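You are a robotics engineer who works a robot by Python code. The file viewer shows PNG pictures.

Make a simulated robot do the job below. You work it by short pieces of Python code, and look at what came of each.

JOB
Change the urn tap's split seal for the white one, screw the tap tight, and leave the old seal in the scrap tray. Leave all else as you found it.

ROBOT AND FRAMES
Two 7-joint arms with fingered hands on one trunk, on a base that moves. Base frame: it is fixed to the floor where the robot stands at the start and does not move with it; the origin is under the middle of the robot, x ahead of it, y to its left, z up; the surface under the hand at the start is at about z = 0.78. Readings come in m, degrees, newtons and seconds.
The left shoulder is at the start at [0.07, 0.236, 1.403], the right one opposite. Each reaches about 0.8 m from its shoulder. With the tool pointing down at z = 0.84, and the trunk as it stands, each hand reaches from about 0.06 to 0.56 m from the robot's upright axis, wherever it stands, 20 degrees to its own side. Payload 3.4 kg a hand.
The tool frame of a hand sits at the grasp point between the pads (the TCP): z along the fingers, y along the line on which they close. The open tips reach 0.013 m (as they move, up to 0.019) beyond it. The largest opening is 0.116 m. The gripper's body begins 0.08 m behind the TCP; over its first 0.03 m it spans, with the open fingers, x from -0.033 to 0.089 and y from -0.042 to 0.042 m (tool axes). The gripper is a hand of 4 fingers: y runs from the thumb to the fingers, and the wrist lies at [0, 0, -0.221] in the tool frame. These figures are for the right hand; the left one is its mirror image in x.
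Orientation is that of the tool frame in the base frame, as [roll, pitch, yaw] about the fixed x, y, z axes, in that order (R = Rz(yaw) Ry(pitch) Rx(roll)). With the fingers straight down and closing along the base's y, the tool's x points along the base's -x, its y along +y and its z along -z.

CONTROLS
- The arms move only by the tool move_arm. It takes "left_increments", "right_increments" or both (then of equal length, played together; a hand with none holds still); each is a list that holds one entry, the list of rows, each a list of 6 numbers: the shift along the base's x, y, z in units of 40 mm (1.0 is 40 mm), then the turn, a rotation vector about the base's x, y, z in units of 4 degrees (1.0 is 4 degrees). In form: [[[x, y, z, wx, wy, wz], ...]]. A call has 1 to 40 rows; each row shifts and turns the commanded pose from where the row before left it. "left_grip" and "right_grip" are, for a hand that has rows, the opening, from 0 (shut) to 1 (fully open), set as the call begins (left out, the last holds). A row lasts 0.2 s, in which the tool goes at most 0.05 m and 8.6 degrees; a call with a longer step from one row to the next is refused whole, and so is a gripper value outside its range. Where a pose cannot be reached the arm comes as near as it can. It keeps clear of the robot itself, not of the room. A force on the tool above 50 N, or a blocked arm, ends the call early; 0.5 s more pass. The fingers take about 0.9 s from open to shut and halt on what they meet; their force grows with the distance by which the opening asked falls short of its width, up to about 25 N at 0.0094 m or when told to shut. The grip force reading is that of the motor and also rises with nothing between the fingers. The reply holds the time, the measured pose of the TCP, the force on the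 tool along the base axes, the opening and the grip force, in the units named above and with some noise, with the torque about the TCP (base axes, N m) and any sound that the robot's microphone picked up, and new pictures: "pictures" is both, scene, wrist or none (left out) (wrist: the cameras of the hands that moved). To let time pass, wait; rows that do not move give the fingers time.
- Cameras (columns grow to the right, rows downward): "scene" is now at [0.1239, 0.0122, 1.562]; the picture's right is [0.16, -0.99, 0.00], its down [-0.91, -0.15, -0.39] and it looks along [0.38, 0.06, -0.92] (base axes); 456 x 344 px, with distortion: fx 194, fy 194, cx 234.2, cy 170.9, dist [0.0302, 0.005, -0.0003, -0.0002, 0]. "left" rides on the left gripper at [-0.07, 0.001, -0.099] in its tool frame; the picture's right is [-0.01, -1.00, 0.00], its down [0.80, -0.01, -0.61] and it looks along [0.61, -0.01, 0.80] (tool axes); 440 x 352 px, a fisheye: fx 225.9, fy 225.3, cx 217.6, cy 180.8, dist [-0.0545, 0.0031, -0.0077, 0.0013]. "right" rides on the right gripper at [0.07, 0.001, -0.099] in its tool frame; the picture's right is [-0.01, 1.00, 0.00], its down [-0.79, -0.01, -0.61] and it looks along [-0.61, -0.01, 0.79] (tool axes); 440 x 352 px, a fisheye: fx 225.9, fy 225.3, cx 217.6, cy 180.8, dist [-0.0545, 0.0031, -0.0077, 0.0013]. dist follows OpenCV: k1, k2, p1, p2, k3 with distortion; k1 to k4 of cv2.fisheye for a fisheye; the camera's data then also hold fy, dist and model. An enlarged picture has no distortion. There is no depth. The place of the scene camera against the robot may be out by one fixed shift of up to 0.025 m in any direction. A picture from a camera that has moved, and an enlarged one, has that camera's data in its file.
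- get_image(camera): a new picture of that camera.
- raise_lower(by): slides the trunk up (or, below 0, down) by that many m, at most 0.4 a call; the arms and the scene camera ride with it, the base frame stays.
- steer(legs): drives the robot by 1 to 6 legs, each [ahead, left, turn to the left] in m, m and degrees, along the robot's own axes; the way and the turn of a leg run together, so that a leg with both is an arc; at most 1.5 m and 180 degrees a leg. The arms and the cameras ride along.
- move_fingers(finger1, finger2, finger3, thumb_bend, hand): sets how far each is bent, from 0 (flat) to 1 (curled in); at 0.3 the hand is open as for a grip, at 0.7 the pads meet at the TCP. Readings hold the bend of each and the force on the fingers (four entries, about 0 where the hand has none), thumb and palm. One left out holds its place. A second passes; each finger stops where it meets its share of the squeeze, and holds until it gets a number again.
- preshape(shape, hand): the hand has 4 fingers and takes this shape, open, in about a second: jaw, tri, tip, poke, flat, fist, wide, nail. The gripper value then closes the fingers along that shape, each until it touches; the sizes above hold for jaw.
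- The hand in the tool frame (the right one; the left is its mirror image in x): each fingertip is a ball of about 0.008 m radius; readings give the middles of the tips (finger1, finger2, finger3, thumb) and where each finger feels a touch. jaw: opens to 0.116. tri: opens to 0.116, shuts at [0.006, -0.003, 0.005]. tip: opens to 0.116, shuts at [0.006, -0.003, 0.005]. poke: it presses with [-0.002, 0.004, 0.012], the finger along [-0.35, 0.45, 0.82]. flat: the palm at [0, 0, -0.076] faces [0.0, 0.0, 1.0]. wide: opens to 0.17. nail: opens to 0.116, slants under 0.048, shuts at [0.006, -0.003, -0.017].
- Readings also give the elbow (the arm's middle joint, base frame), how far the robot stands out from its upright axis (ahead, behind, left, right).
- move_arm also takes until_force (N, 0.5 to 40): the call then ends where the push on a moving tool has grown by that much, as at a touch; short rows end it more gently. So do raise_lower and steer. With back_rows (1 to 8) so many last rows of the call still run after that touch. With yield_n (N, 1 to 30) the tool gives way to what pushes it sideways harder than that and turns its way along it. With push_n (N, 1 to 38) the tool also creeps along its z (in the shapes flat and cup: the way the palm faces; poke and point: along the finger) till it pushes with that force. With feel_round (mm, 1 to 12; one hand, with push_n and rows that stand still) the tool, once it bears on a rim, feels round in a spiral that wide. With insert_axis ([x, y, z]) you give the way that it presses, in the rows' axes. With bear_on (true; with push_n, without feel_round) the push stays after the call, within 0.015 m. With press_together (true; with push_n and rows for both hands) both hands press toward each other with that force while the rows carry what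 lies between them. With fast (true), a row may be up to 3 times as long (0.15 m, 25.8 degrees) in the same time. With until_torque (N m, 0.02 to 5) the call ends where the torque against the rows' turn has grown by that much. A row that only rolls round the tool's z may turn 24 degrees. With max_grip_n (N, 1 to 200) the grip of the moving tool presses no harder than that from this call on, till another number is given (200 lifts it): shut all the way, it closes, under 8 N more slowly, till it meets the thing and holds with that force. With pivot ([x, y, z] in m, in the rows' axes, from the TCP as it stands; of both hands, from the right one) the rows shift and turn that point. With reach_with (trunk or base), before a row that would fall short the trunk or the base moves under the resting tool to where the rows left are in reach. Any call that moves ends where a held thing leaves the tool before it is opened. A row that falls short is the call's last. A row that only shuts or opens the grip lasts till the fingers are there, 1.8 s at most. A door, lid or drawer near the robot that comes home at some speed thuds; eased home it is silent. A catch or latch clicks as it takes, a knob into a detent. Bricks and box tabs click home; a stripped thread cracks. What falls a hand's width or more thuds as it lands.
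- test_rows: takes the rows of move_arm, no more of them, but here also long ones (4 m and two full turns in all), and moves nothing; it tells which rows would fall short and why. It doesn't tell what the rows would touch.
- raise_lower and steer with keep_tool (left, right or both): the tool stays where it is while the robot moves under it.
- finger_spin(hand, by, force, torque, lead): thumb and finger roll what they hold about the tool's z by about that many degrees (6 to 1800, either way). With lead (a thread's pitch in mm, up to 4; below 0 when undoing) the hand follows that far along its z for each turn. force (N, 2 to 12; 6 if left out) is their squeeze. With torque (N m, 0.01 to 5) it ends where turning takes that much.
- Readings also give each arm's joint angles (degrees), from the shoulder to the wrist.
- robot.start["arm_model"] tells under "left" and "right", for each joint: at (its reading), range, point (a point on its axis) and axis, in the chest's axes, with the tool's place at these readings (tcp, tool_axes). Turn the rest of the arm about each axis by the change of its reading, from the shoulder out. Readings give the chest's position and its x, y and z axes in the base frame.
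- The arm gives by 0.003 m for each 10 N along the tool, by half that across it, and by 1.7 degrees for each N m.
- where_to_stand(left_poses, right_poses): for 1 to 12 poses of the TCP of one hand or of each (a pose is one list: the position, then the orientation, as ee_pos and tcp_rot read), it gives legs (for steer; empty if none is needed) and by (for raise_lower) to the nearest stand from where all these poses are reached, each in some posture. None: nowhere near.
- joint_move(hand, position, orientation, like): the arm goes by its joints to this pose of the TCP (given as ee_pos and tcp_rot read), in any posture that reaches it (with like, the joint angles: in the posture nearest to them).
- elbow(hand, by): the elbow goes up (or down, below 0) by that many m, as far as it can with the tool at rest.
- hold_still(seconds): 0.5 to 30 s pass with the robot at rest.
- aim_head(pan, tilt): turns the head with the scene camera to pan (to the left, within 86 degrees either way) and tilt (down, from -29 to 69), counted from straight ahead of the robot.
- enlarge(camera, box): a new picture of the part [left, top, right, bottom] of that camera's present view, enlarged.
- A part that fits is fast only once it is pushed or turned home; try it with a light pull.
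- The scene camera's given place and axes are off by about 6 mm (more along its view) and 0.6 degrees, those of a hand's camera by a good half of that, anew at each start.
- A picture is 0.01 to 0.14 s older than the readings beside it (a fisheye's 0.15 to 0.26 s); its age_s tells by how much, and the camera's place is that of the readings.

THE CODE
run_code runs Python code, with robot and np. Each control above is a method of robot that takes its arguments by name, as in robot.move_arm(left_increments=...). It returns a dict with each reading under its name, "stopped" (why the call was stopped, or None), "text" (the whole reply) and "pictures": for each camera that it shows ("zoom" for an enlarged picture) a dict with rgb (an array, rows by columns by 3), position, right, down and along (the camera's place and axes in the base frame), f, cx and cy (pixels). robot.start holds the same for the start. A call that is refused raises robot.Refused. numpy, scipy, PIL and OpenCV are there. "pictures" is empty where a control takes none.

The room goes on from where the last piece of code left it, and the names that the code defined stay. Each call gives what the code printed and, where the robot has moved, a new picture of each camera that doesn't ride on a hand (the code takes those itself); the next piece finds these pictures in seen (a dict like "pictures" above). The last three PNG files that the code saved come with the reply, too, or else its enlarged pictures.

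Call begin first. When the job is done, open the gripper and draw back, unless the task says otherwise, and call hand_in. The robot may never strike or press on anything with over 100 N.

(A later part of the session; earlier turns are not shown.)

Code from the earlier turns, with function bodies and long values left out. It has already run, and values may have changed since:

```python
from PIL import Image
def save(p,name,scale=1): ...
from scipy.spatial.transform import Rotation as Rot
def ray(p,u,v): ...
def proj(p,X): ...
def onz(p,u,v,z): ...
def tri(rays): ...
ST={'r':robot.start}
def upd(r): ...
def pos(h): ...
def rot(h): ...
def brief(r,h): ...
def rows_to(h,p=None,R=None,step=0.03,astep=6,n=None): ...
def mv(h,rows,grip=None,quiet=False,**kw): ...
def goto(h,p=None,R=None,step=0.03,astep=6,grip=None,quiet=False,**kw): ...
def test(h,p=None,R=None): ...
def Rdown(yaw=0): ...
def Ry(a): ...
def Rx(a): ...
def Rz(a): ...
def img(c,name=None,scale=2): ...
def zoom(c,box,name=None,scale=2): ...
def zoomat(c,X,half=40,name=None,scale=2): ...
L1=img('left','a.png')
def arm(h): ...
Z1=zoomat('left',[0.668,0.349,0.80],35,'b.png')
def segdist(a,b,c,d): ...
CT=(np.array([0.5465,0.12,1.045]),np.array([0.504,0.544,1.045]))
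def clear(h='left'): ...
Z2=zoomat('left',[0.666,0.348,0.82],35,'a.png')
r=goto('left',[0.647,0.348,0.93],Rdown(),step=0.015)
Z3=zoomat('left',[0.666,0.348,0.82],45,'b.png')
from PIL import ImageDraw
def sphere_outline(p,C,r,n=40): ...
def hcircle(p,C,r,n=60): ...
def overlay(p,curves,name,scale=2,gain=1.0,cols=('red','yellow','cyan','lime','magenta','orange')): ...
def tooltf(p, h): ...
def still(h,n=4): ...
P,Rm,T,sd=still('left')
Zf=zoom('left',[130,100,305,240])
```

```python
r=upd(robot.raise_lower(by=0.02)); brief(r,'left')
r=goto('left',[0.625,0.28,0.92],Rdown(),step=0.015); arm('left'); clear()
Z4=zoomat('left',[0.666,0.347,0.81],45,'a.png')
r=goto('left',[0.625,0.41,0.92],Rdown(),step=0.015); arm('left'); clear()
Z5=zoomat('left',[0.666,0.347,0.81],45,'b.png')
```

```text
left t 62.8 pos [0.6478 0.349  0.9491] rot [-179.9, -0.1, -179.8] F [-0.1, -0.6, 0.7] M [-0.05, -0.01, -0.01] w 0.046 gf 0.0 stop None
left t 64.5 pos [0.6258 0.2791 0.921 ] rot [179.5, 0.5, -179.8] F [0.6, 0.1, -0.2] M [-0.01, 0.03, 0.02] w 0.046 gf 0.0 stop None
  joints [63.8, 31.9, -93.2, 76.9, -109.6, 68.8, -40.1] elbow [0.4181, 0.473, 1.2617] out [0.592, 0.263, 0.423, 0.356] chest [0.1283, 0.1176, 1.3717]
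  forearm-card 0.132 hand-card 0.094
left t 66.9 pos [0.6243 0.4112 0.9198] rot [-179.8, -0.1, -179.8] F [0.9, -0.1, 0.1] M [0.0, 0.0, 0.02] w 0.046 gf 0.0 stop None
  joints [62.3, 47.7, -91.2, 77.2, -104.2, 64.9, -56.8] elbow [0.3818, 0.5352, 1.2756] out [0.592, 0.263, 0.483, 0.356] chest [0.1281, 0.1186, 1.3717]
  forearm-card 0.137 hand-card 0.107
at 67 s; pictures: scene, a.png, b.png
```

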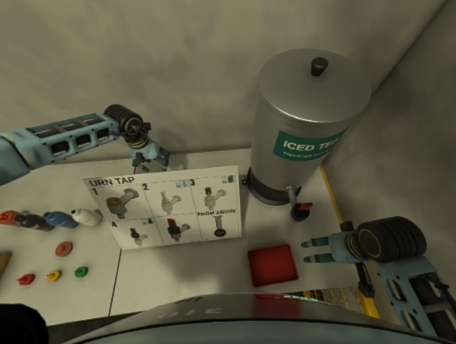

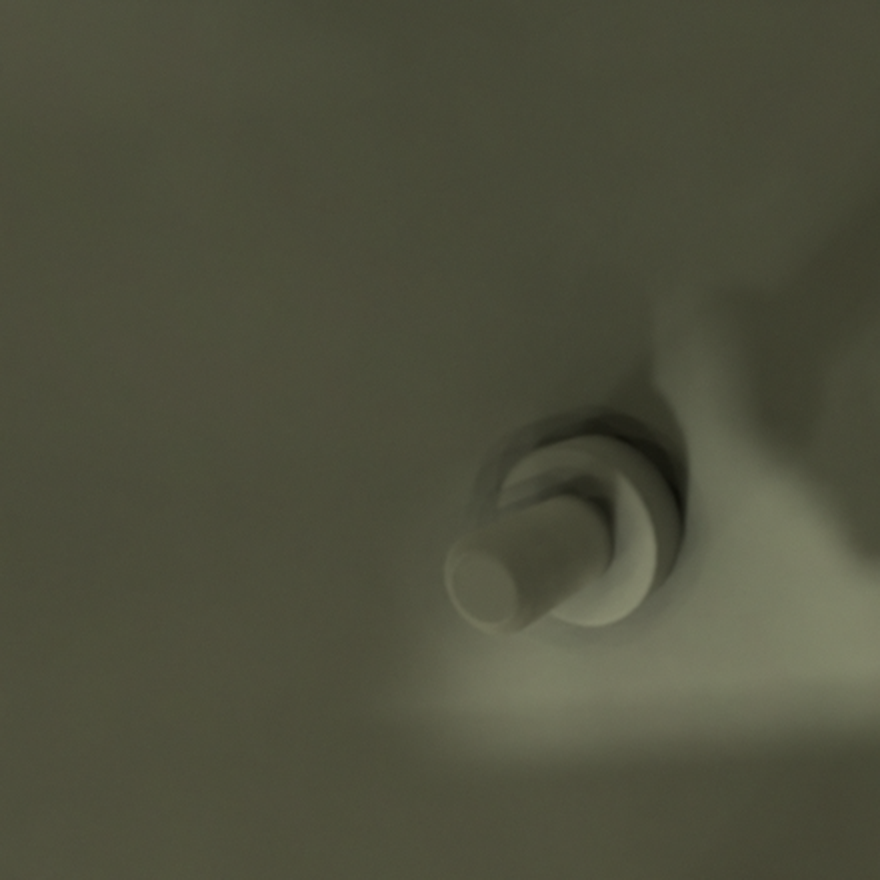

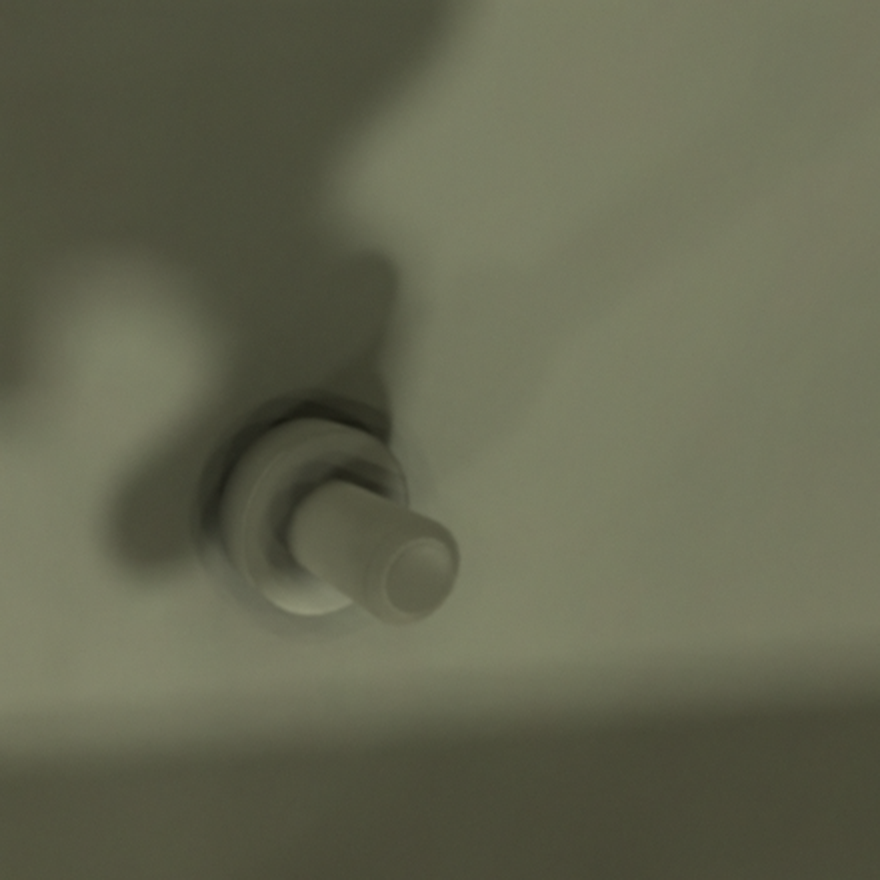

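```python
top,e=tri([ray(Z1,438/2,538/2),ray(Z2,460/2,510/2),ray(Z3,458/2,549/2),ray(Z4,483/2,586/2),ray(Z5,419/2,576/2)]); print(top,e)
cup,e=tri([ray(Z1,435/2,533/2),ray(Z2,460/2,433/2),ray(Z3,454/2,446/2),ray(Z4,577/2,541/2),ray(Z5,324/2,526/2)]); print(cup,e)
c=top[:2]
def sealcurves(p,c,z0,H=0.06,hc=0.02):
    return [hcircle(p,[*c,z0],0.012),hcircle(p,[*c,z0+hc],0.012),hcircle(p,[*c,z0+hc],0.006),hcircle(p,[*c,z0+H],0.004)]
overlay(Z5,sealcurves(Z5,c,0.78,top[2]-0.78,cup[2]-0.78),'a.png',2,1.5)
r=goto('left',[top[0]-0.019,top[1],0.90],Rdown(),step=0.015); arm('left'); clear()
r=goto('left',[top[0]-0.019,top[1],0.868],Rdown(),step=0.01); arm('left'); clear()
Z6=zoom('left',[150,70,285,205]); P=pos('left');Rm=rot('left')
overlay(Z6,sealcurves(Z6,c,0.78,top[2]-0.78,cup[2]-0.78)+[sphere_outline(Z6,P+Rm.apply(t),0.008) for t in ST['r']['left_fingertips']],'b.png',2,1.4)
```

```text
[0.666  0.3461 0.836 ] [0.001470511075623889, 0.0017123059977797383, 0.0013394232401589903, 0.0011372771687279573, 0.0010744077739221077]
[0.6656 0.3458 0.7894] [0.0008872320080422356, 0.002165361448525233, 0.000868974972219497, 0.0017492875032918942, 0.0007146341498291965]
left t 68.3 pos [0.646  0.3469 0.9   ] rot [-179.8, -0.2, 179.6] F [-0.6, -0.1, -1.2] M [0.05, 0.02, 0.03] w 0.046 gf 0.1 stop None
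  joints [61.8, 35.1, -91.5, 67.6, -105.5, 65.2, -53.8] elbow [0.4108, 0.4864, 1.2572] out [0.614, 0.263, 0.434, 0.356] chest [0.1285, 0.1176, 1.3717]
  forearm-card 0.129 hand-card 0.122
left t 69.8 pos [0.6455 0.346  0.8676] rot [-179.9, 0.2, -179.9] F [-0.1, 0.2, 0.2] M [0.02, 0.01, 0.0] w 0.046 gf 0.1 stop None
  joints [58.7, 31.2, -91.8, 60.3, -105.9, 61.2, -55.9] elbow [0.4085, 0.4689, 1.2438] out [0.614, 0.263, 0.417, 0.356] chest [0.1283, 0.118, 1.3717]
  forearm-card 0.105 hand-card 0.12
at 70 s; pictures: scene, a.png, b.png
```

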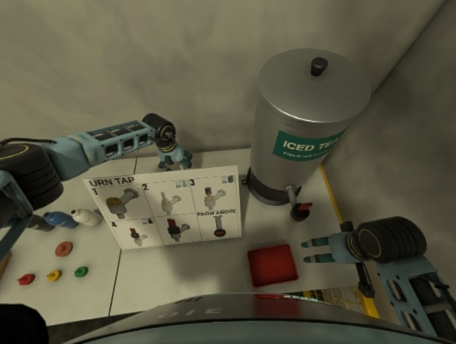

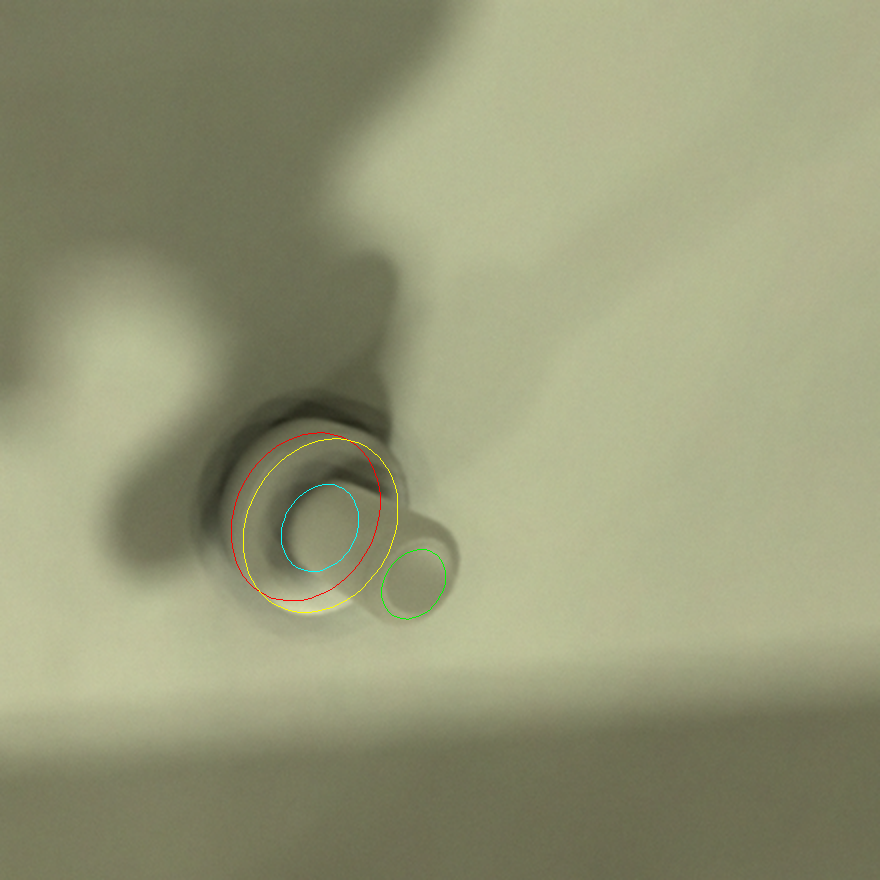

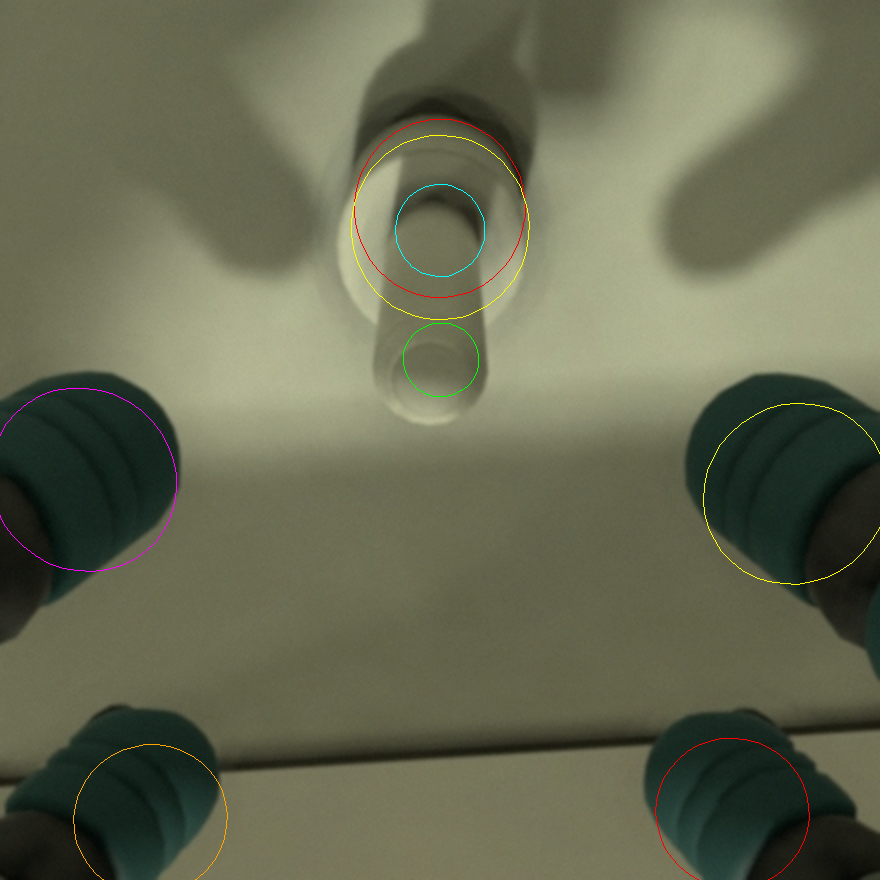

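```python
r=mv('left',[[0]*6]*4,grip=0.28)
r=goto('left',[0.6445,0.346,0.848],Rdown(),step=0.006,until_force=4); clear()
Z7=zoom('left',[160,85,275,200]); P=pos('left');Rm=rot('left')
overlay(Z7,[sphere_outline(Z7,P+Rm.apply(t),0.008) for t in ST['r']['left_fingertips']],'a.png',2,1.6)
r=goto('left',[0.6445,0.346,0.834],Rdown(),step=0.005,until_force=4); clear()
Z8=zoom('left',[160,85,275,200]); P=pos('left');Rm=rot('left')
overlay(Z8,[sphere_outline(Z8,P+Rm.apply(t),0.008) for t in ST['r']['left_fingertips']],'b.png',2,1.6)
```

```text
left t 71.1 pos [0.6455 0.3461 0.868 ] rot [-179.9, 0.2, -179.9] F [0.9, 0.2, 0.1] M [-0.02, -0.03, -0.02] w 0.0329 gf 0.1 stop None
left t 72.5 pos [0.6447 0.345  0.8477] rot [179.8, -0.1, -179.8] F [0.9, 0.0, 0.8] M [-0.02, 0.05, 0.01] w 0.033 gf 0.1 stop None
  forearm-card 0.091 hand-card 0.12
left t 73.8 pos [0.6457 0.3466 0.8347] rot [-179.7, -0.2, 179.7] F [-0.2, 0.3, 0.3] M [-0.02, 0.01, 0.01] w 0.033 gf 0.1 stop None
  forearm-card 0.083 hand-card 0.122
at 74 s; pictures: scene, a.png, b.png
```

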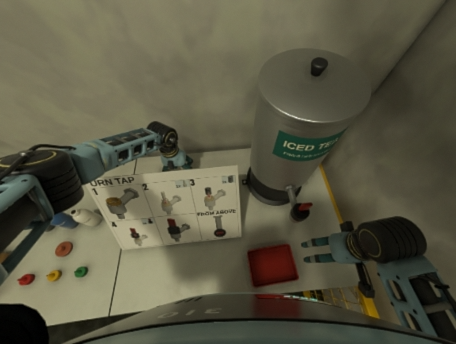

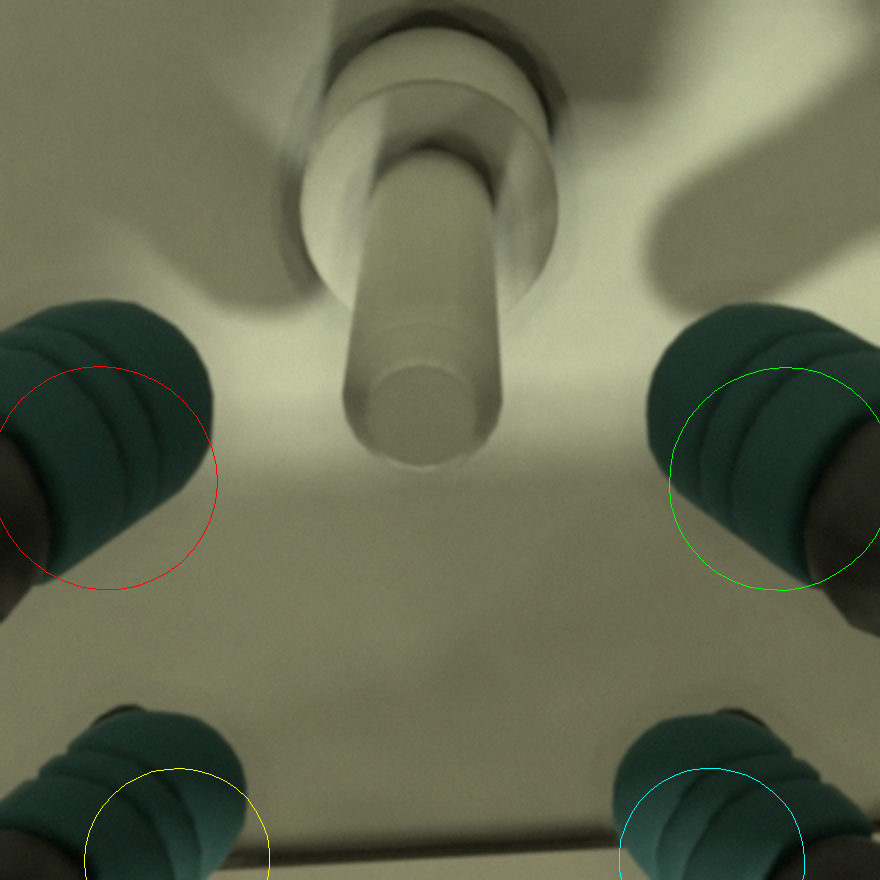

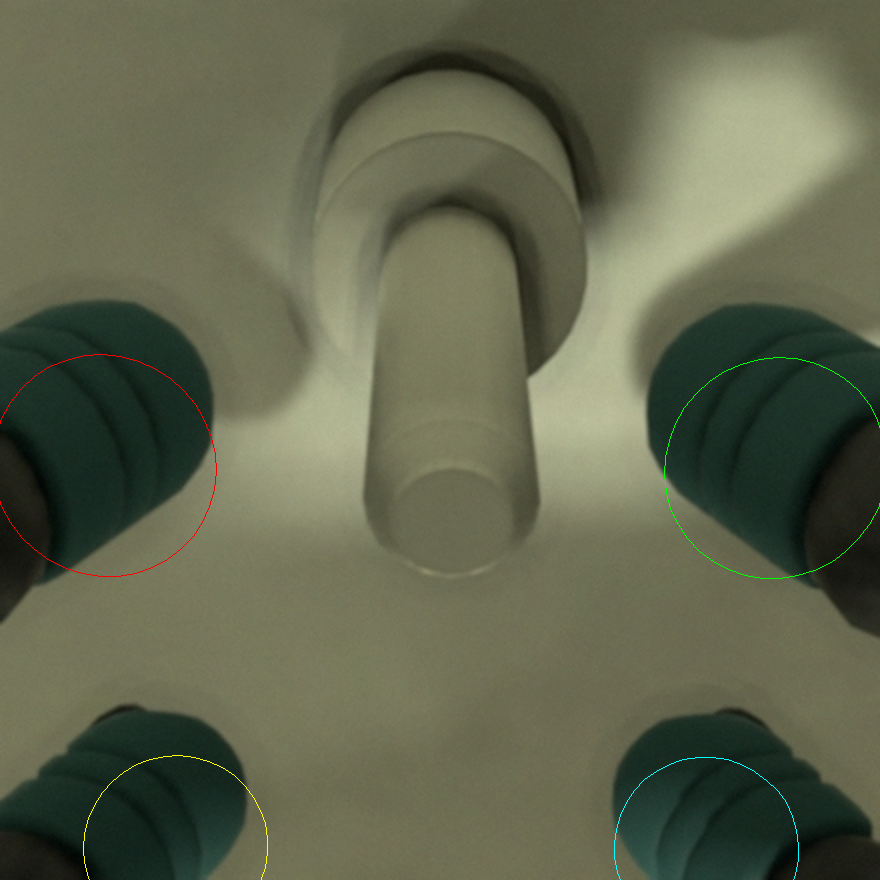

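```python
print(ST['r']['left_fingertips']); print({k:v for k,v in Z8.items() if k!='rgb'})
P=pos('left');Rm=rot('left')
def tray(p,u,v,P,Rm):
    o,d=ray(p,u,v); return Rm.inv().apply(o-P),Rm.inv().apply(d)
for a,b in [((213,412),(246,795)),((647,410),(613,793))]:
    o1,d1=tray(Z8,a[0]/2,a[1]/2,P,Rm); o2,d2=tray(Z8,b[0]/2,b[1]/2,P,Rm)
    print(tri([(o1,d1),(o2-np.array([0.038,0,0]),d2)]))
top2,e=tri([ray(Z6,431/2,377/2),ray(Z7,421/2,414/2),ray(Z8,451/2,520/2),ray(Z4,483/2,586/2),ray(Z5,419/2,576/2)]); print(top2,e)
# the stem is vertical: use cup top centre and stem top in this one picture
for z in (0.832,0.836,0.84,0.844):
    a=onz(Z8,451/2,520/2,z); w=np.linalg.norm(onz(Z8,363/2,500/2,z-0.003)-onz(Z8,540/2,500/2,z-0.003)); print(z,a,Rm.inv().apply(a-P),w)
for z in (0.788,0.792,0.796,0.80):
    a=(onz(Z8,313/2,262/2,z)+onz(Z8,587/2,262/2,z))/2; w=np.linalg.norm(onz(Z8,313/2,262/2,z)-onz(Z8,587/2,262/2,z)); print(z,a,w,onz(Z8,450/2,132/2,z)[0]-w/2)
```

```text
[[-0.0186, 0.0245, 0.004], [0.0187, 0.0228, 0.0044], [0.0183, -0.0238, 0.0043], [-0.0188, -0.0246, 0.0042]]
{'position': array([0.7184, 0.3474, 0.9335]), 'right': array([ 0.0058, -1.    ,  0.0067]), 'down': array([-0.7928, -0.0005,  0.6094]), 'along': array([-0.6093, -0.0088, -0.7928]), 'f': 779.5, 'cx': 220.3, 'cy': 369.5, 'age_s': 0.2}
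(array([-0.0196,  0.0173,  0.0112]), [3.521325994428389e-05, 3.521325994428279e-05])
(array([-0.0199, -0.0161,  0.0115]), [0.00017568829582736528, 0.00017568829582735818])
[0.6656 0.3461 0.8381] [0.0011340550651456887, 0.0006439294094062844, 0.0011777664772136577, 0.001297847960973956, 0.001637181854285245]
0.832 [0.6609 0.3456 0.832 ] [-0.0152 -0.0009  0.0027] 0.013389858346004134
0.836 [0.6631 0.3457 0.836 ] [-0.0174 -0.0008 -0.0014] 0.012877327882999157
0.84 [0.6654 0.3458 0.84  ] [-0.0197 -0.0008 -0.0054] 0.012364797419994232
0.844 [0.6677 0.3458 0.844 ] [-0.0219 -0.0007 -0.0094] 0.011852266956989254
0.788 [0.6639 0.3452 0.788 ] 0.026117737242775014 0.662880889594802
0.792 [0.6654 0.3453 0.792 ] 0.0253997238477846 0.6644071881626425
0.796 [0.6669 0.3453 0.796 ] 0.024681710452794183 0.665933486730483
0.8 [0.6684 0.3454 0.8   ] 0.023963697057803823 0.6674597852983234
at 74 s; pictures: none, as the robot has not moved
```

```python
def step(h,d,n=1,w=(0,0,0),hold=0,**kw):
    rows=[list(map(float,np.r_[np.array(d)/n/0.04,np.array(w)/n/4]))]*n+[[0.]*6]*hold
    return mv(h,rows,**kw)
def fing(h):
    r=ST['r']; print('  tips',r[h+'_fingertips'],'ff',r[h+'_finger forces'],[ (k,v) for k,v in r.items() if k.startswith(h) and 'touch' in k])
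r=step('left',[0,-0.0013,0.003],2,hold=1)
Z9=zoom('left',[160,85,275,200],'a.png')
r=mv('left',[[0]*6]*6,grip=0,max_grip_n=7); fing('left'); print(r['text'])
Z10=zoom('left',[160,85,275,200],'b.png')
```

```text
left t 74.4 pos [0.6459 0.3448 0.8361] rot [-179.7, -0.2, 179.8] F [0.1, 0.3, -0.5] M [0.0, -0.01, -0.01] w 0.033 gf 0.0 stop None
left t 77.0 pos [0.6458 0.3446 0.8365] rot [-179.7, -0.2, 179.7] F [-0.1, 0.7, 0.0] M [0.01, 0.0, -0.04] w 0.0055 gf 7.1 stop None
  tips [[-0.0187, 0.0132, 0.0039], [0.019, 0.0061, 0.0035], [0.0182, -0.0059, 0.0033], [-0.0189, -0.0096, 0.0034]] ff [5.6, 0.0, 0.0, 0.1, 5.6, 0.0] [('left_touch', [[-0.0183, 0.0078, 0.0041], None, None, [-0.0182, -0.0036, 0.004]])]
t: 77.0
left_ee_pos: [0.6458, 0.3446, 0.8365]
left_tcp_rot: [-179.7, -0.2, 179.7]
left_ft_force: [-0.1, 0.7, 0.0]
left_mean force: [-0.13, 0.01, 0.17]
left_moment: [0.01, 0.0, -0.04]
left_grip_width: 0.0055
left_grip_force: 7.1
left_shape: tip
left_bend: [0.67, 0.71, 0.71, 0.67]
left_finger forces: [5.6, 0.0, 0.0, 0.1, 5.6, 0.0]
left_fingertips: [[-0.0187, 0.0132, 0.0039], [0.019, 0.0061, 0.0035], [0.0182, -0.0059, 0.0033], [-0.0189, -0.0096, 0.0034]]
left_touch: [[-0.0183, 0.0078, 0.0041], -, -, [-0.0182, -0.0036, 0.004]]
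left_joint angles: [55.8, 26.0, -91.6, 50.5, -104.6, 58.0, -61.0]
left_elbow: [0.4117, 0.4487, 1.2274]
right_ee_pos: [0.3275, -0.1288, 0.947]
right_tcp_rot: [180.0, 0.3, -179.8]
right_ft_force: [0.1, 0.3, 0.0]
right_mean force: [-0.05, -0.09, -0.25]
right_moment: [0.0, 0.0, 0.03]
right_grip_width: 0.1158
right_grip_force: 0.0
right_shape: jaw
right_bend: [0.3, 0.3, 0.3, 0.3]
right_finger forces: [0.0, 0.0, 0.0, 0.0, 0.0, 0.0]
right_fingertips: [[0.0193, 0.0666, 0.0047], [-0.018, 0.0657, 0.0043], [-0.0183, -0.0667, 0.0047], [0.0185, -0.0659, 0.0051]]
right_joint angles: [-46.0, 13.5, -0.5, 142.8, 8.9, -95.5, -79.4]
right_elbow: [0.0246, -0.183, 1.1658]
left joints allow a turn about the tool's z of: [110.0, -240.0]
trunk travel left (down, up): [-0.879, 0.061]
robot x, y, heading: [0.1235, 0.1195, -0.1]
stands out: [0.615, 0.263, 0.392, 0.356]
chest position: [0.1284, 0.1179, 1.3717]
chest axes: [[1.0, -0.0044, -0.0016], [0.0044, 1.0, -0.0001], [0.0016, 0.0001, 1.0]]
head pan, tilt: [-0.1, 62.0]
at 77 s; pictures: scene, a.png, b.png
```

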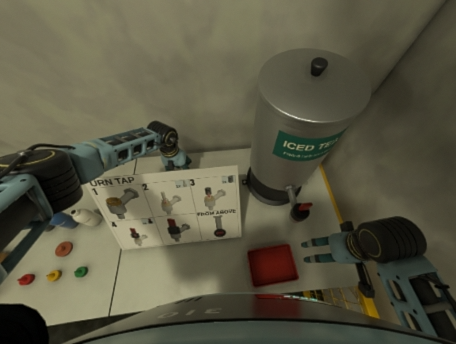

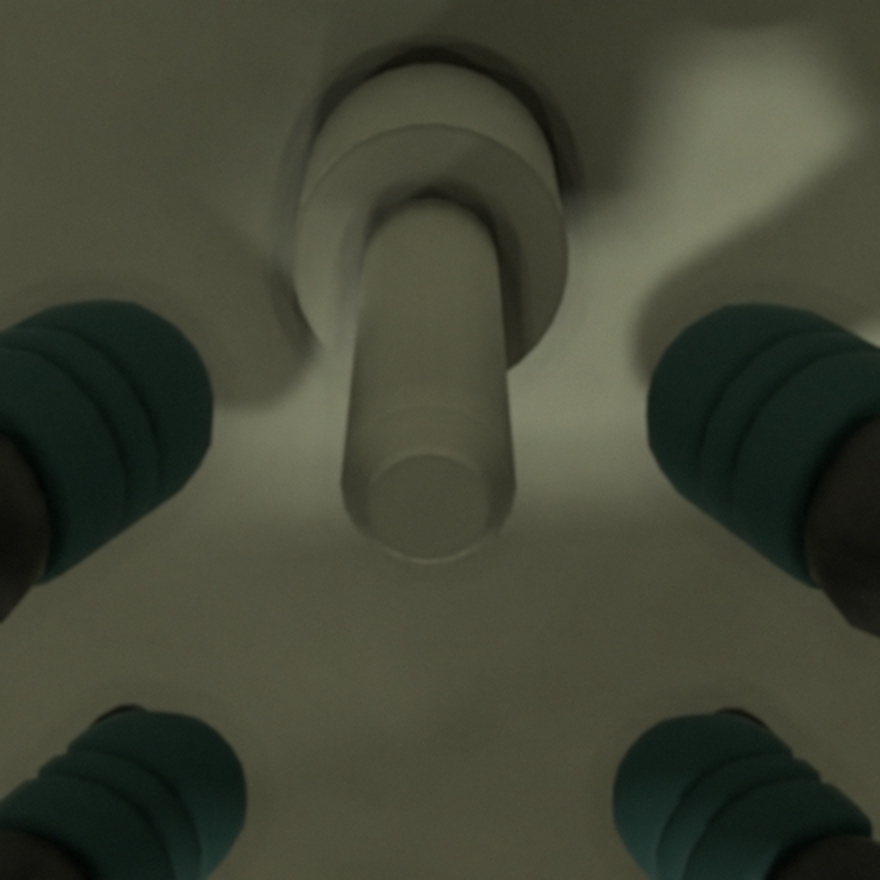

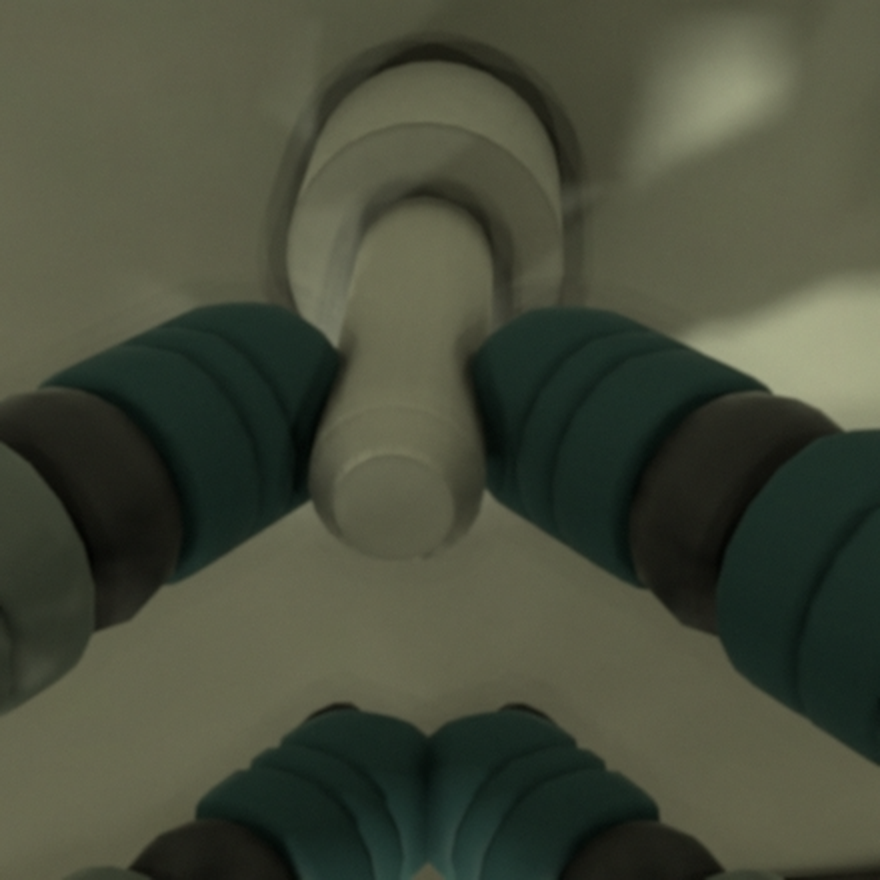

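```python
r=step('left',[0,0,0.024],4,hold=1); fing('left')
Z11=zoom('left',[160,85,275,200],'a.png')
r=step('left',[0,0,0.12],10); fing('left'); clear()
r=step('left',[-0.01,0,0.17],12); fing('left'); clear(); arm('left')
Z12=zoom('left',[160,85,275,200],'b.png')
```

```text
left t 78.3 pos [0.6446 0.3464 0.8614] rot [-179.8, -0.1, 179.8] F [-0.1, 0.4, -0.1] M [-0.01, 0.0, -0.01] w 0.0046 gf 6.7 stop None
  tips [[-0.0187, 0.0132, 0.0039], [0.019, 0.0061, 0.0035], [0.0182, -0.0059, 0.0033], [-0.0189, -0.0096, 0.0034]] ff [5.5, 0.0, 0.1, 0.0, 5.7, 0.0] [('left_touch', [[-0.0178, 0.0065, 0.0038], None, None, [-0.0194, -0.0045, 0.0037]])]
left t 80.8 pos [0.647  0.3442 0.982 ] rot [-179.7, -0.1, 179.8] F [0.0, 0.9, -0.1] M [0.01, -0.02, 0.01] w 0.0049 gf 7.4 stop None
  tips [[-0.0187, 0.0132, 0.0039], [0.019, 0.0061, 0.0035], [0.0182, -0.0059, 0.0033], [-0.0189, -0.0096, 0.0034]] ff [5.6, 0.0, 0.0, 0.0, 5.6, 0.0] [('left_touch', [[-0.0179, 0.0066, 0.004], None, None, [-0.0184, -0.0043, 0.004]])]
  forearm-card 0.192 hand-card 0.123
left t 83.7 pos [0.6372 0.3447 1.1508] rot [-179.7, -0.2, 179.7] F [0.8, -0.7, 0.1] M [0.0, 0.03, 0.01] w 0.0049 gf 7.0 stop None
  tips [[-0.0187, 0.0132, 0.0039], [0.019, 0.0061, 0.0035], [0.0182, -0.0059, 0.0033], [-0.0189, -0.0096, 0.0034]] ff [5.6, 0.1, 0.0, 0.1, 5.5, 0.0] [('left_touch', [[-0.0177, 0.0069, 0.0041], None, None, [-0.0191, -0.0042, 0.0053]])]
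  forearm-card 0.317 hand-card 0.155
  joints [84.1, 48.4, -82.1, 93.4, -93.5, 93.5, -45.5] elbow [0.4024, 0.5369, 1.3552] out [0.605, 0.263, 0.491, 0.356] chest [0.1283, 0.1183, 1.372]
at 84 s; pictures: scene, a.png, b.png
```

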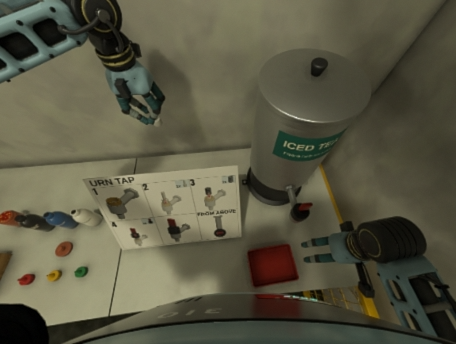

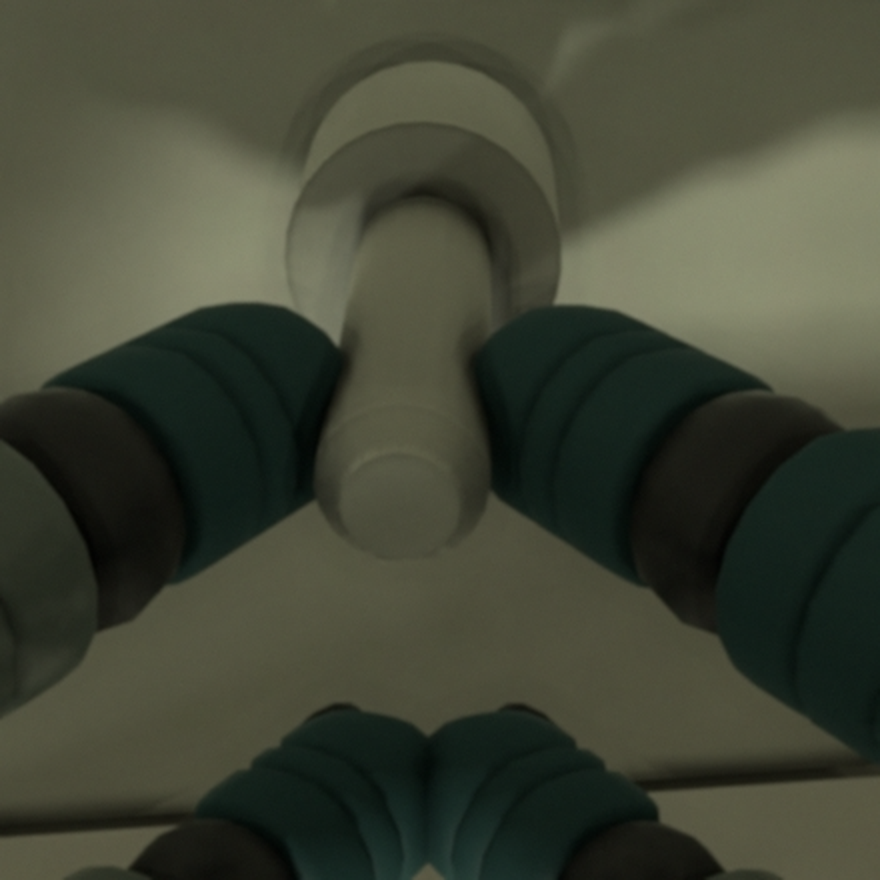

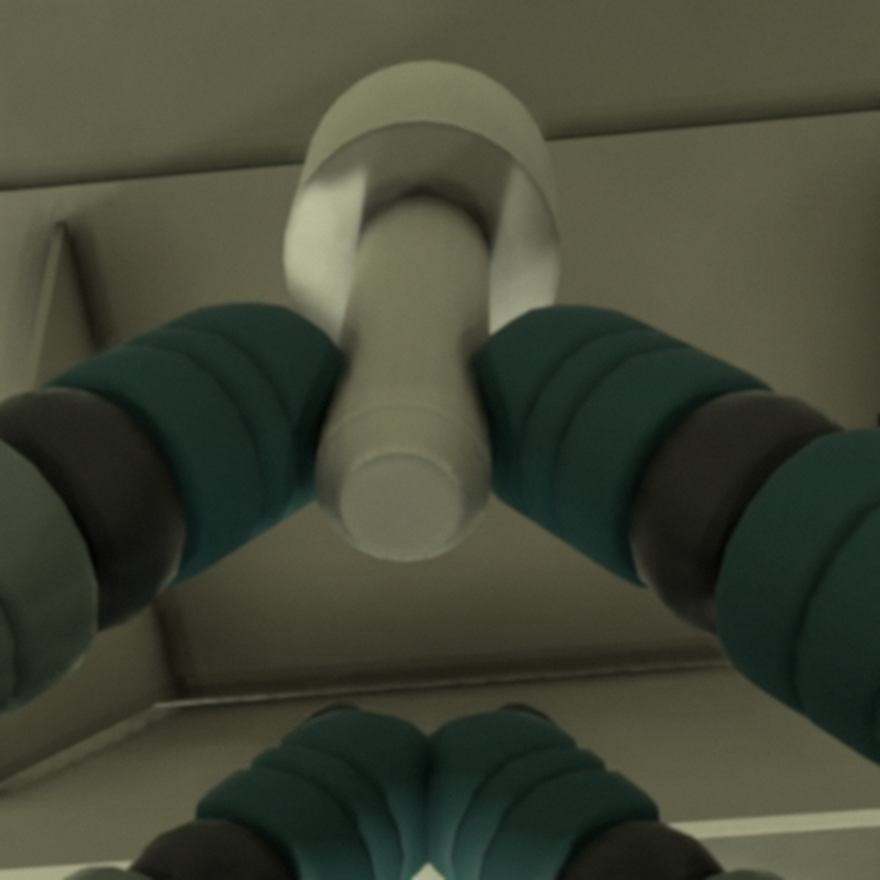

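```python
r=upd(robot.steer(legs=[[-0.12,0,0]])); brief(r,'left'); brief(r,'right'); print(r['robot x, y, heading']); fing('left')
r=goto('left',[0.33,0.33,1.14],Rdown(),step=0.015); arm('left'); fing('left')
r=goto('left',[0.31,0.30,1.02],Rdown(),step=0.015); arm('left'); fing('left')
r=upd(robot.aim_head(pan=-12,tilt=60))
r=goto('right',[0.30,-0.10,1.06],Rdown()); arm('right')
R3=img('right','a.png')
```

```text
left t 85.8 pos [0.5187 0.3443 1.1498] rot [-179.7, -0.3, 179.7] F [-0.1, -0.5, 0.9] M [-0.01, -0.02, 0.01] w 0.0049 gf 6.7 stop None
right t 85.8 pos [ 0.2083 -0.1275  0.9466] rot [-180.0, 0.1, 180.0] F [-0.2, 0.3, 0.4] M [-0.03, 0.02, -0.02] w 0.1158 gf 0.2 stop None
[0.0095, 0.1177, -0.5]
  tips [[-0.0187, 0.0132, 0.0039], [0.019, 0.0061, 0.0035], [0.0182, -0.0059, 0.0033], [-0.0189, -0.0096, 0.0034]] ff [5.6, 0.0, 0.1, 0.0, 5.5, 0.1] [('left_touch', [[-0.0179, 0.0066, 0.0043], None, None, [-0.0191, -0.0043, 0.0033]])]
left t 88.9 pos [0.3307 0.3293 1.1417] rot [-179.7, -0.1, 179.6] F [-0.2, -0.7, -0.1] M [-0.01, 0.0, 0.0] w 0.0051 gf 6.6 stop None
  joints [78.6, 70.8, -80.3, 139.9, -93.1, 91.9, -21.3] elbow [0.1986, 0.599, 1.3551] out [0.418, 0.263, 0.547, 0.356] chest [0.0075, 0.1193, 1.3728]
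  tips [[-0.0187, 0.0118, 0.0032], [0.019, 0.0061, 0.0035], [0.0182, -0.0059, 0.0033], [-0.019, -0.0111, 0.0037]] ff [6.8, 0.1, 0.1, 0.0, 6.7, 0.0] [('left_touch', [[-0.0188, 0.0069, 0.0042], None, None, [-0.0189, -0.0047, 0.0032]])]
left t 91.2 pos [0.3087 0.2983 1.02  ] rot [179.8, -0.1, 180.0] F [-0.5, -0.6, 0.6] M [0.02, 0.0, 0.01] w 0.0051 gf 7.4 stop None
  joints [66.3, 62.4, -95.8, 136.4, -117.4, 80.2, -12.5] elbow [0.2193, 0.5829, 1.3051] out [0.396, 0.263, 0.528, 0.356] chest [0.008, 0.1191, 1.3704]
  tips [[-0.0187, 0.0118, 0.0032], [0.019, 0.0061, 0.0035], [0.0182, -0.0059, 0.0033], [-0.019, -0.0111, 0.0037]] ff [6.8, 0.0, 0.1, 0.0, 6.6, 0.0] [('left_touch', [[-0.0188, 0.0067, 0.0043], None, None, [-0.018, -0.0051, 0.0039]])]
right t 93.4 pos [ 0.2258 -0.1239  0.9674] rot [-180.0, 0.2, 180.0] F [-0.6, 0.3, -0.9] M [0.0, -0.03, 0.0] w 0.1158 gf 0.0 stop None
  joints [-40.0, 13.5, -1.5, 144.2, 9.5, -102.6, -78.3] elbow [-0.0732, -0.1806, 1.148] out [0.396, 0.263, 0.528, 0.355] chest [0.0079, 0.1191, 1.3704]
at 93 s; pictures: scene, a.png
```

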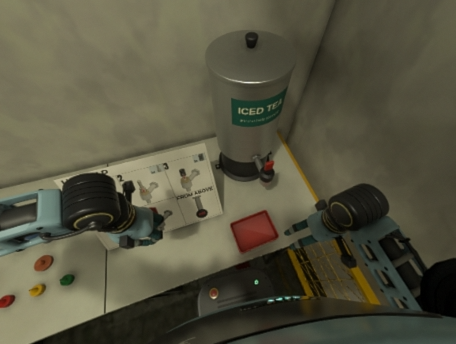

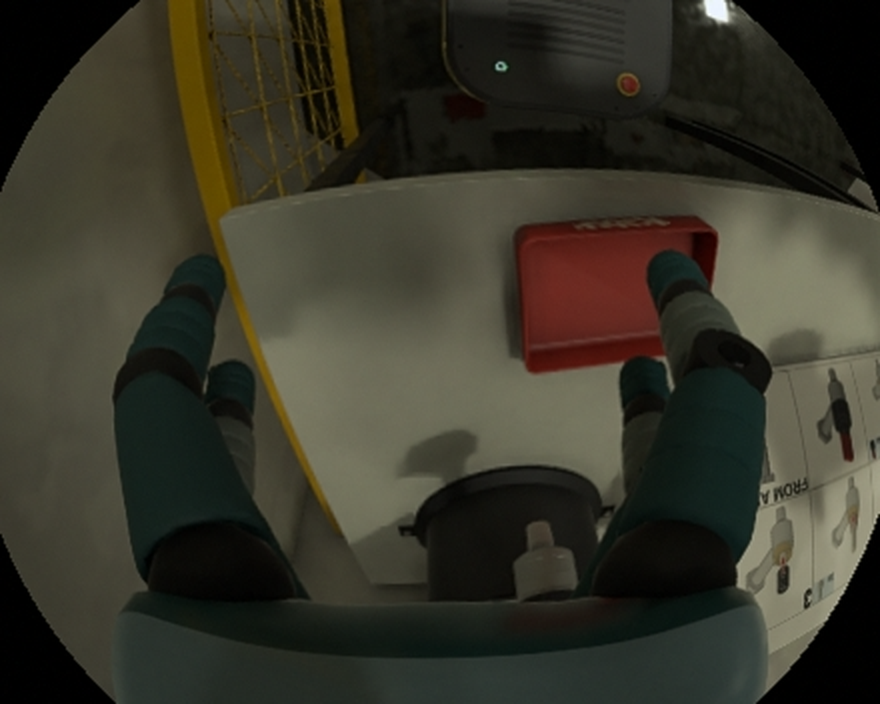

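```python
print([l for l in r['text'].split('\n') if not l.startswith(('left_','right_'))])
Z=zoom('right',[250,85,370,195]); Image.fromarray(np.clip(Z['rgb'][::-1,::-1]*1.6,0,255).astype(np.uint8)).resize((880,806)).save('a.png')
r=upd(robot.raise_lower(by=0.05)); brief(r,'right'); brief(r,'left')
test('right',[0.30,-0.12,1.02],Rdown())
r=goto('right',[0.30,-0.12,1.02],Rdown()); arm('right')
r=goto('right',[0.33,-0.12,1.04],Ry(-30)*Rdown()); arm('right')
R4=img('right','b.png')
```

```text
['t: 93.4', 'right hand out of reach, approached as far as the arm can: row 2 (row 2: joint 4 at its end (1 is at the shoulder); short by 0.032 m and 0.0 degrees)', "right joints allow a turn about the tool's z of: [50.0, -140.0]", 'trunk travel left (down, up): [-0.879, 0.061]', 'robot x, y, heading: [0.0096, 0.1177, -0.5]', 'stands out: [0.396, 0.263, 0.528, 0.355]', 'chest position: [0.0079, 0.1191, 1.3704]', 'chest axes: [[1.0, -0.0067, -0.0008], [0.0067, 1.0, -0.0003], [0.0008, 0.0003, 1.0]]', 'head pan, tilt: [-12.1, 60.1]']
right t 94.6 pos [ 0.2255 -0.1226  1.0174] rot [-180.0, 0.2, 180.0] F [0.0, 0.5, -0.2] M [0.04, 0.01, 0.0] w 0.1158 gf 0.0 stop None
left t 94.6 pos [0.3081 0.2993 1.068 ] rot [179.9, -0.1, 180.0] F [-0.4, 0.1, -0.7] M [0.03, 0.04, -0.02] w 0.0051 gf 7.3 stop None
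every row is in reach
right fingertips at the last pose, as now bent (base frame): [[0.281, -0.054, 1.015], [0.319, -0.054, 1.015], [0.319, -0.186, 1.015], [0.281, -0.186, 1.015]]
right t 95.9 pos [ 0.3012 -0.1194  1.0205] rot [179.9, -0.1, 179.9] F [-0.9, 0.0, 0.2] M [0.02, 0.04, 0.02] w 0.1158 gf 0.0 stop None
  joints [-19.5, 12.0, -4.0, 131.8, 10.8, -111.0, -78.6] elbow [0.0136, -0.1707, 1.1595] out [0.395, 0.263, 0.528, 0.347] chest [0.0098, 0.1192, 1.4225]
right t 97.8 pos [ 0.3284 -0.1198  1.0393] rot [-179.9, 30.0, 179.9] F [0.2, 0.5, 0.4] M [0.03, -0.01, 0.01] w 0.1158 gf 0.0 stop None
  joints [-41.9, 13.3, -2.7, 143.4, 1.7, -71.0, -77.4] elbow [-0.0819, -0.1781, 1.2069] out [0.396, 0.263, 0.528, 0.354] chest [0.0098, 0.1191, 1.4225]
at 98 s; pictures: scene, a.png, b.png
```

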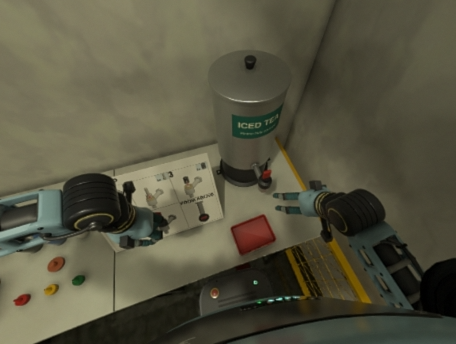

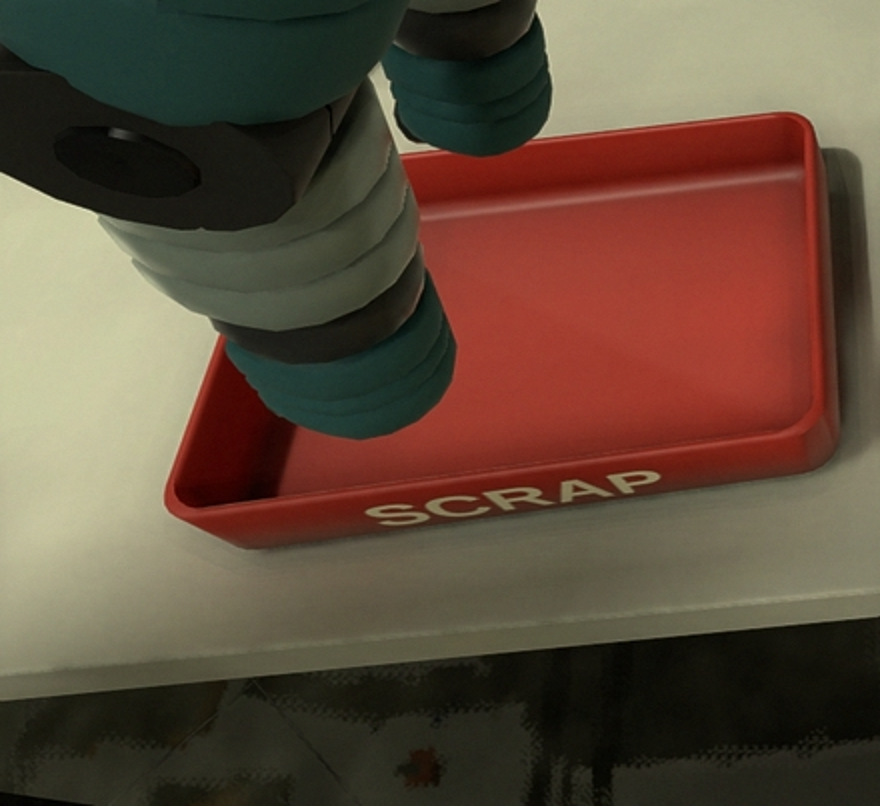

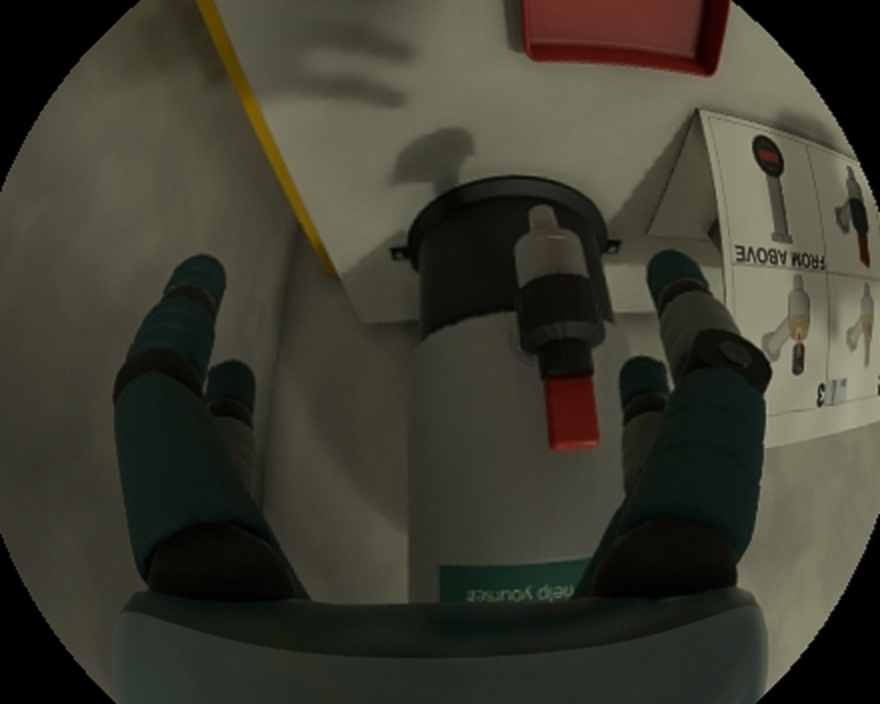

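```python
def show(p,name,gain=1.7,scale=2): overlay(p,[],name,scale,gain)
TAP=np.array([0.423,-0.053,0.985])
def snap(h,X,half,name,gain=1.7):
    p=zoomat(h,X,half); p=dict(p); p['P']=pos(h); p['R']=rot(h); show(p,name,gain); return p
A1=snap('right',TAP,70,'a.png')
r=goto('right',[0.35,-0.03,1.07],Ry(-25)*Rdown()); arm('right')
A2=snap('right',TAP,70,'b.png')
test('right',[0.42,-0.13,1.12],Ry(-12)*Rdown())
r=goto('right',[0.40,-0.13,1.11],Ry(-12)*Rdown()); arm('right')
A3=snap('right',TAP,60,'c.png')
```

```text
right t 99.2 pos [ 0.3479 -0.0294  1.0712] rot [-179.9, 25.0, -179.6] F [0.7, -0.1, 0.3] M [0.02, 0.05, 0.03] w 0.1158 gf 0.1 stop None
  joints [-24.7, 4.0, -22.5, 140.7, -14.2, -92.3, -73.5] elbow [-0.0161, -0.1266, 1.1612] out [0.396, 0.263, 0.528, 0.308] chest [0.0092, 0.1202, 1.4227]
every row is in reach
right fingertips at the last pose, as now bent (base frame): [[0.405, -0.065, 1.111], [0.442, -0.065, 1.119], [0.442, -0.197, 1.119], [0.405, -0.197, 1.111]]
right t 101.5 pos [ 0.4037 -0.1323  1.1106] rot [179.8, 12.2, 179.8] F [-0.7, -0.6, 0.2] M [0.01, -0.03, -0.01] w 0.1158 gf 0.1 stop None
  joints [1.6, 25.8, -7.0, 130.5, 26.2, -113.1, -66.6] elbow [0.1108, -0.2327, 1.1722] out [0.427, 0.263, 0.528, 0.419] chest [0.0113, 0.1187, 1.423]
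at 101 s; pictures: scene, a.png, b.png, c.png
```

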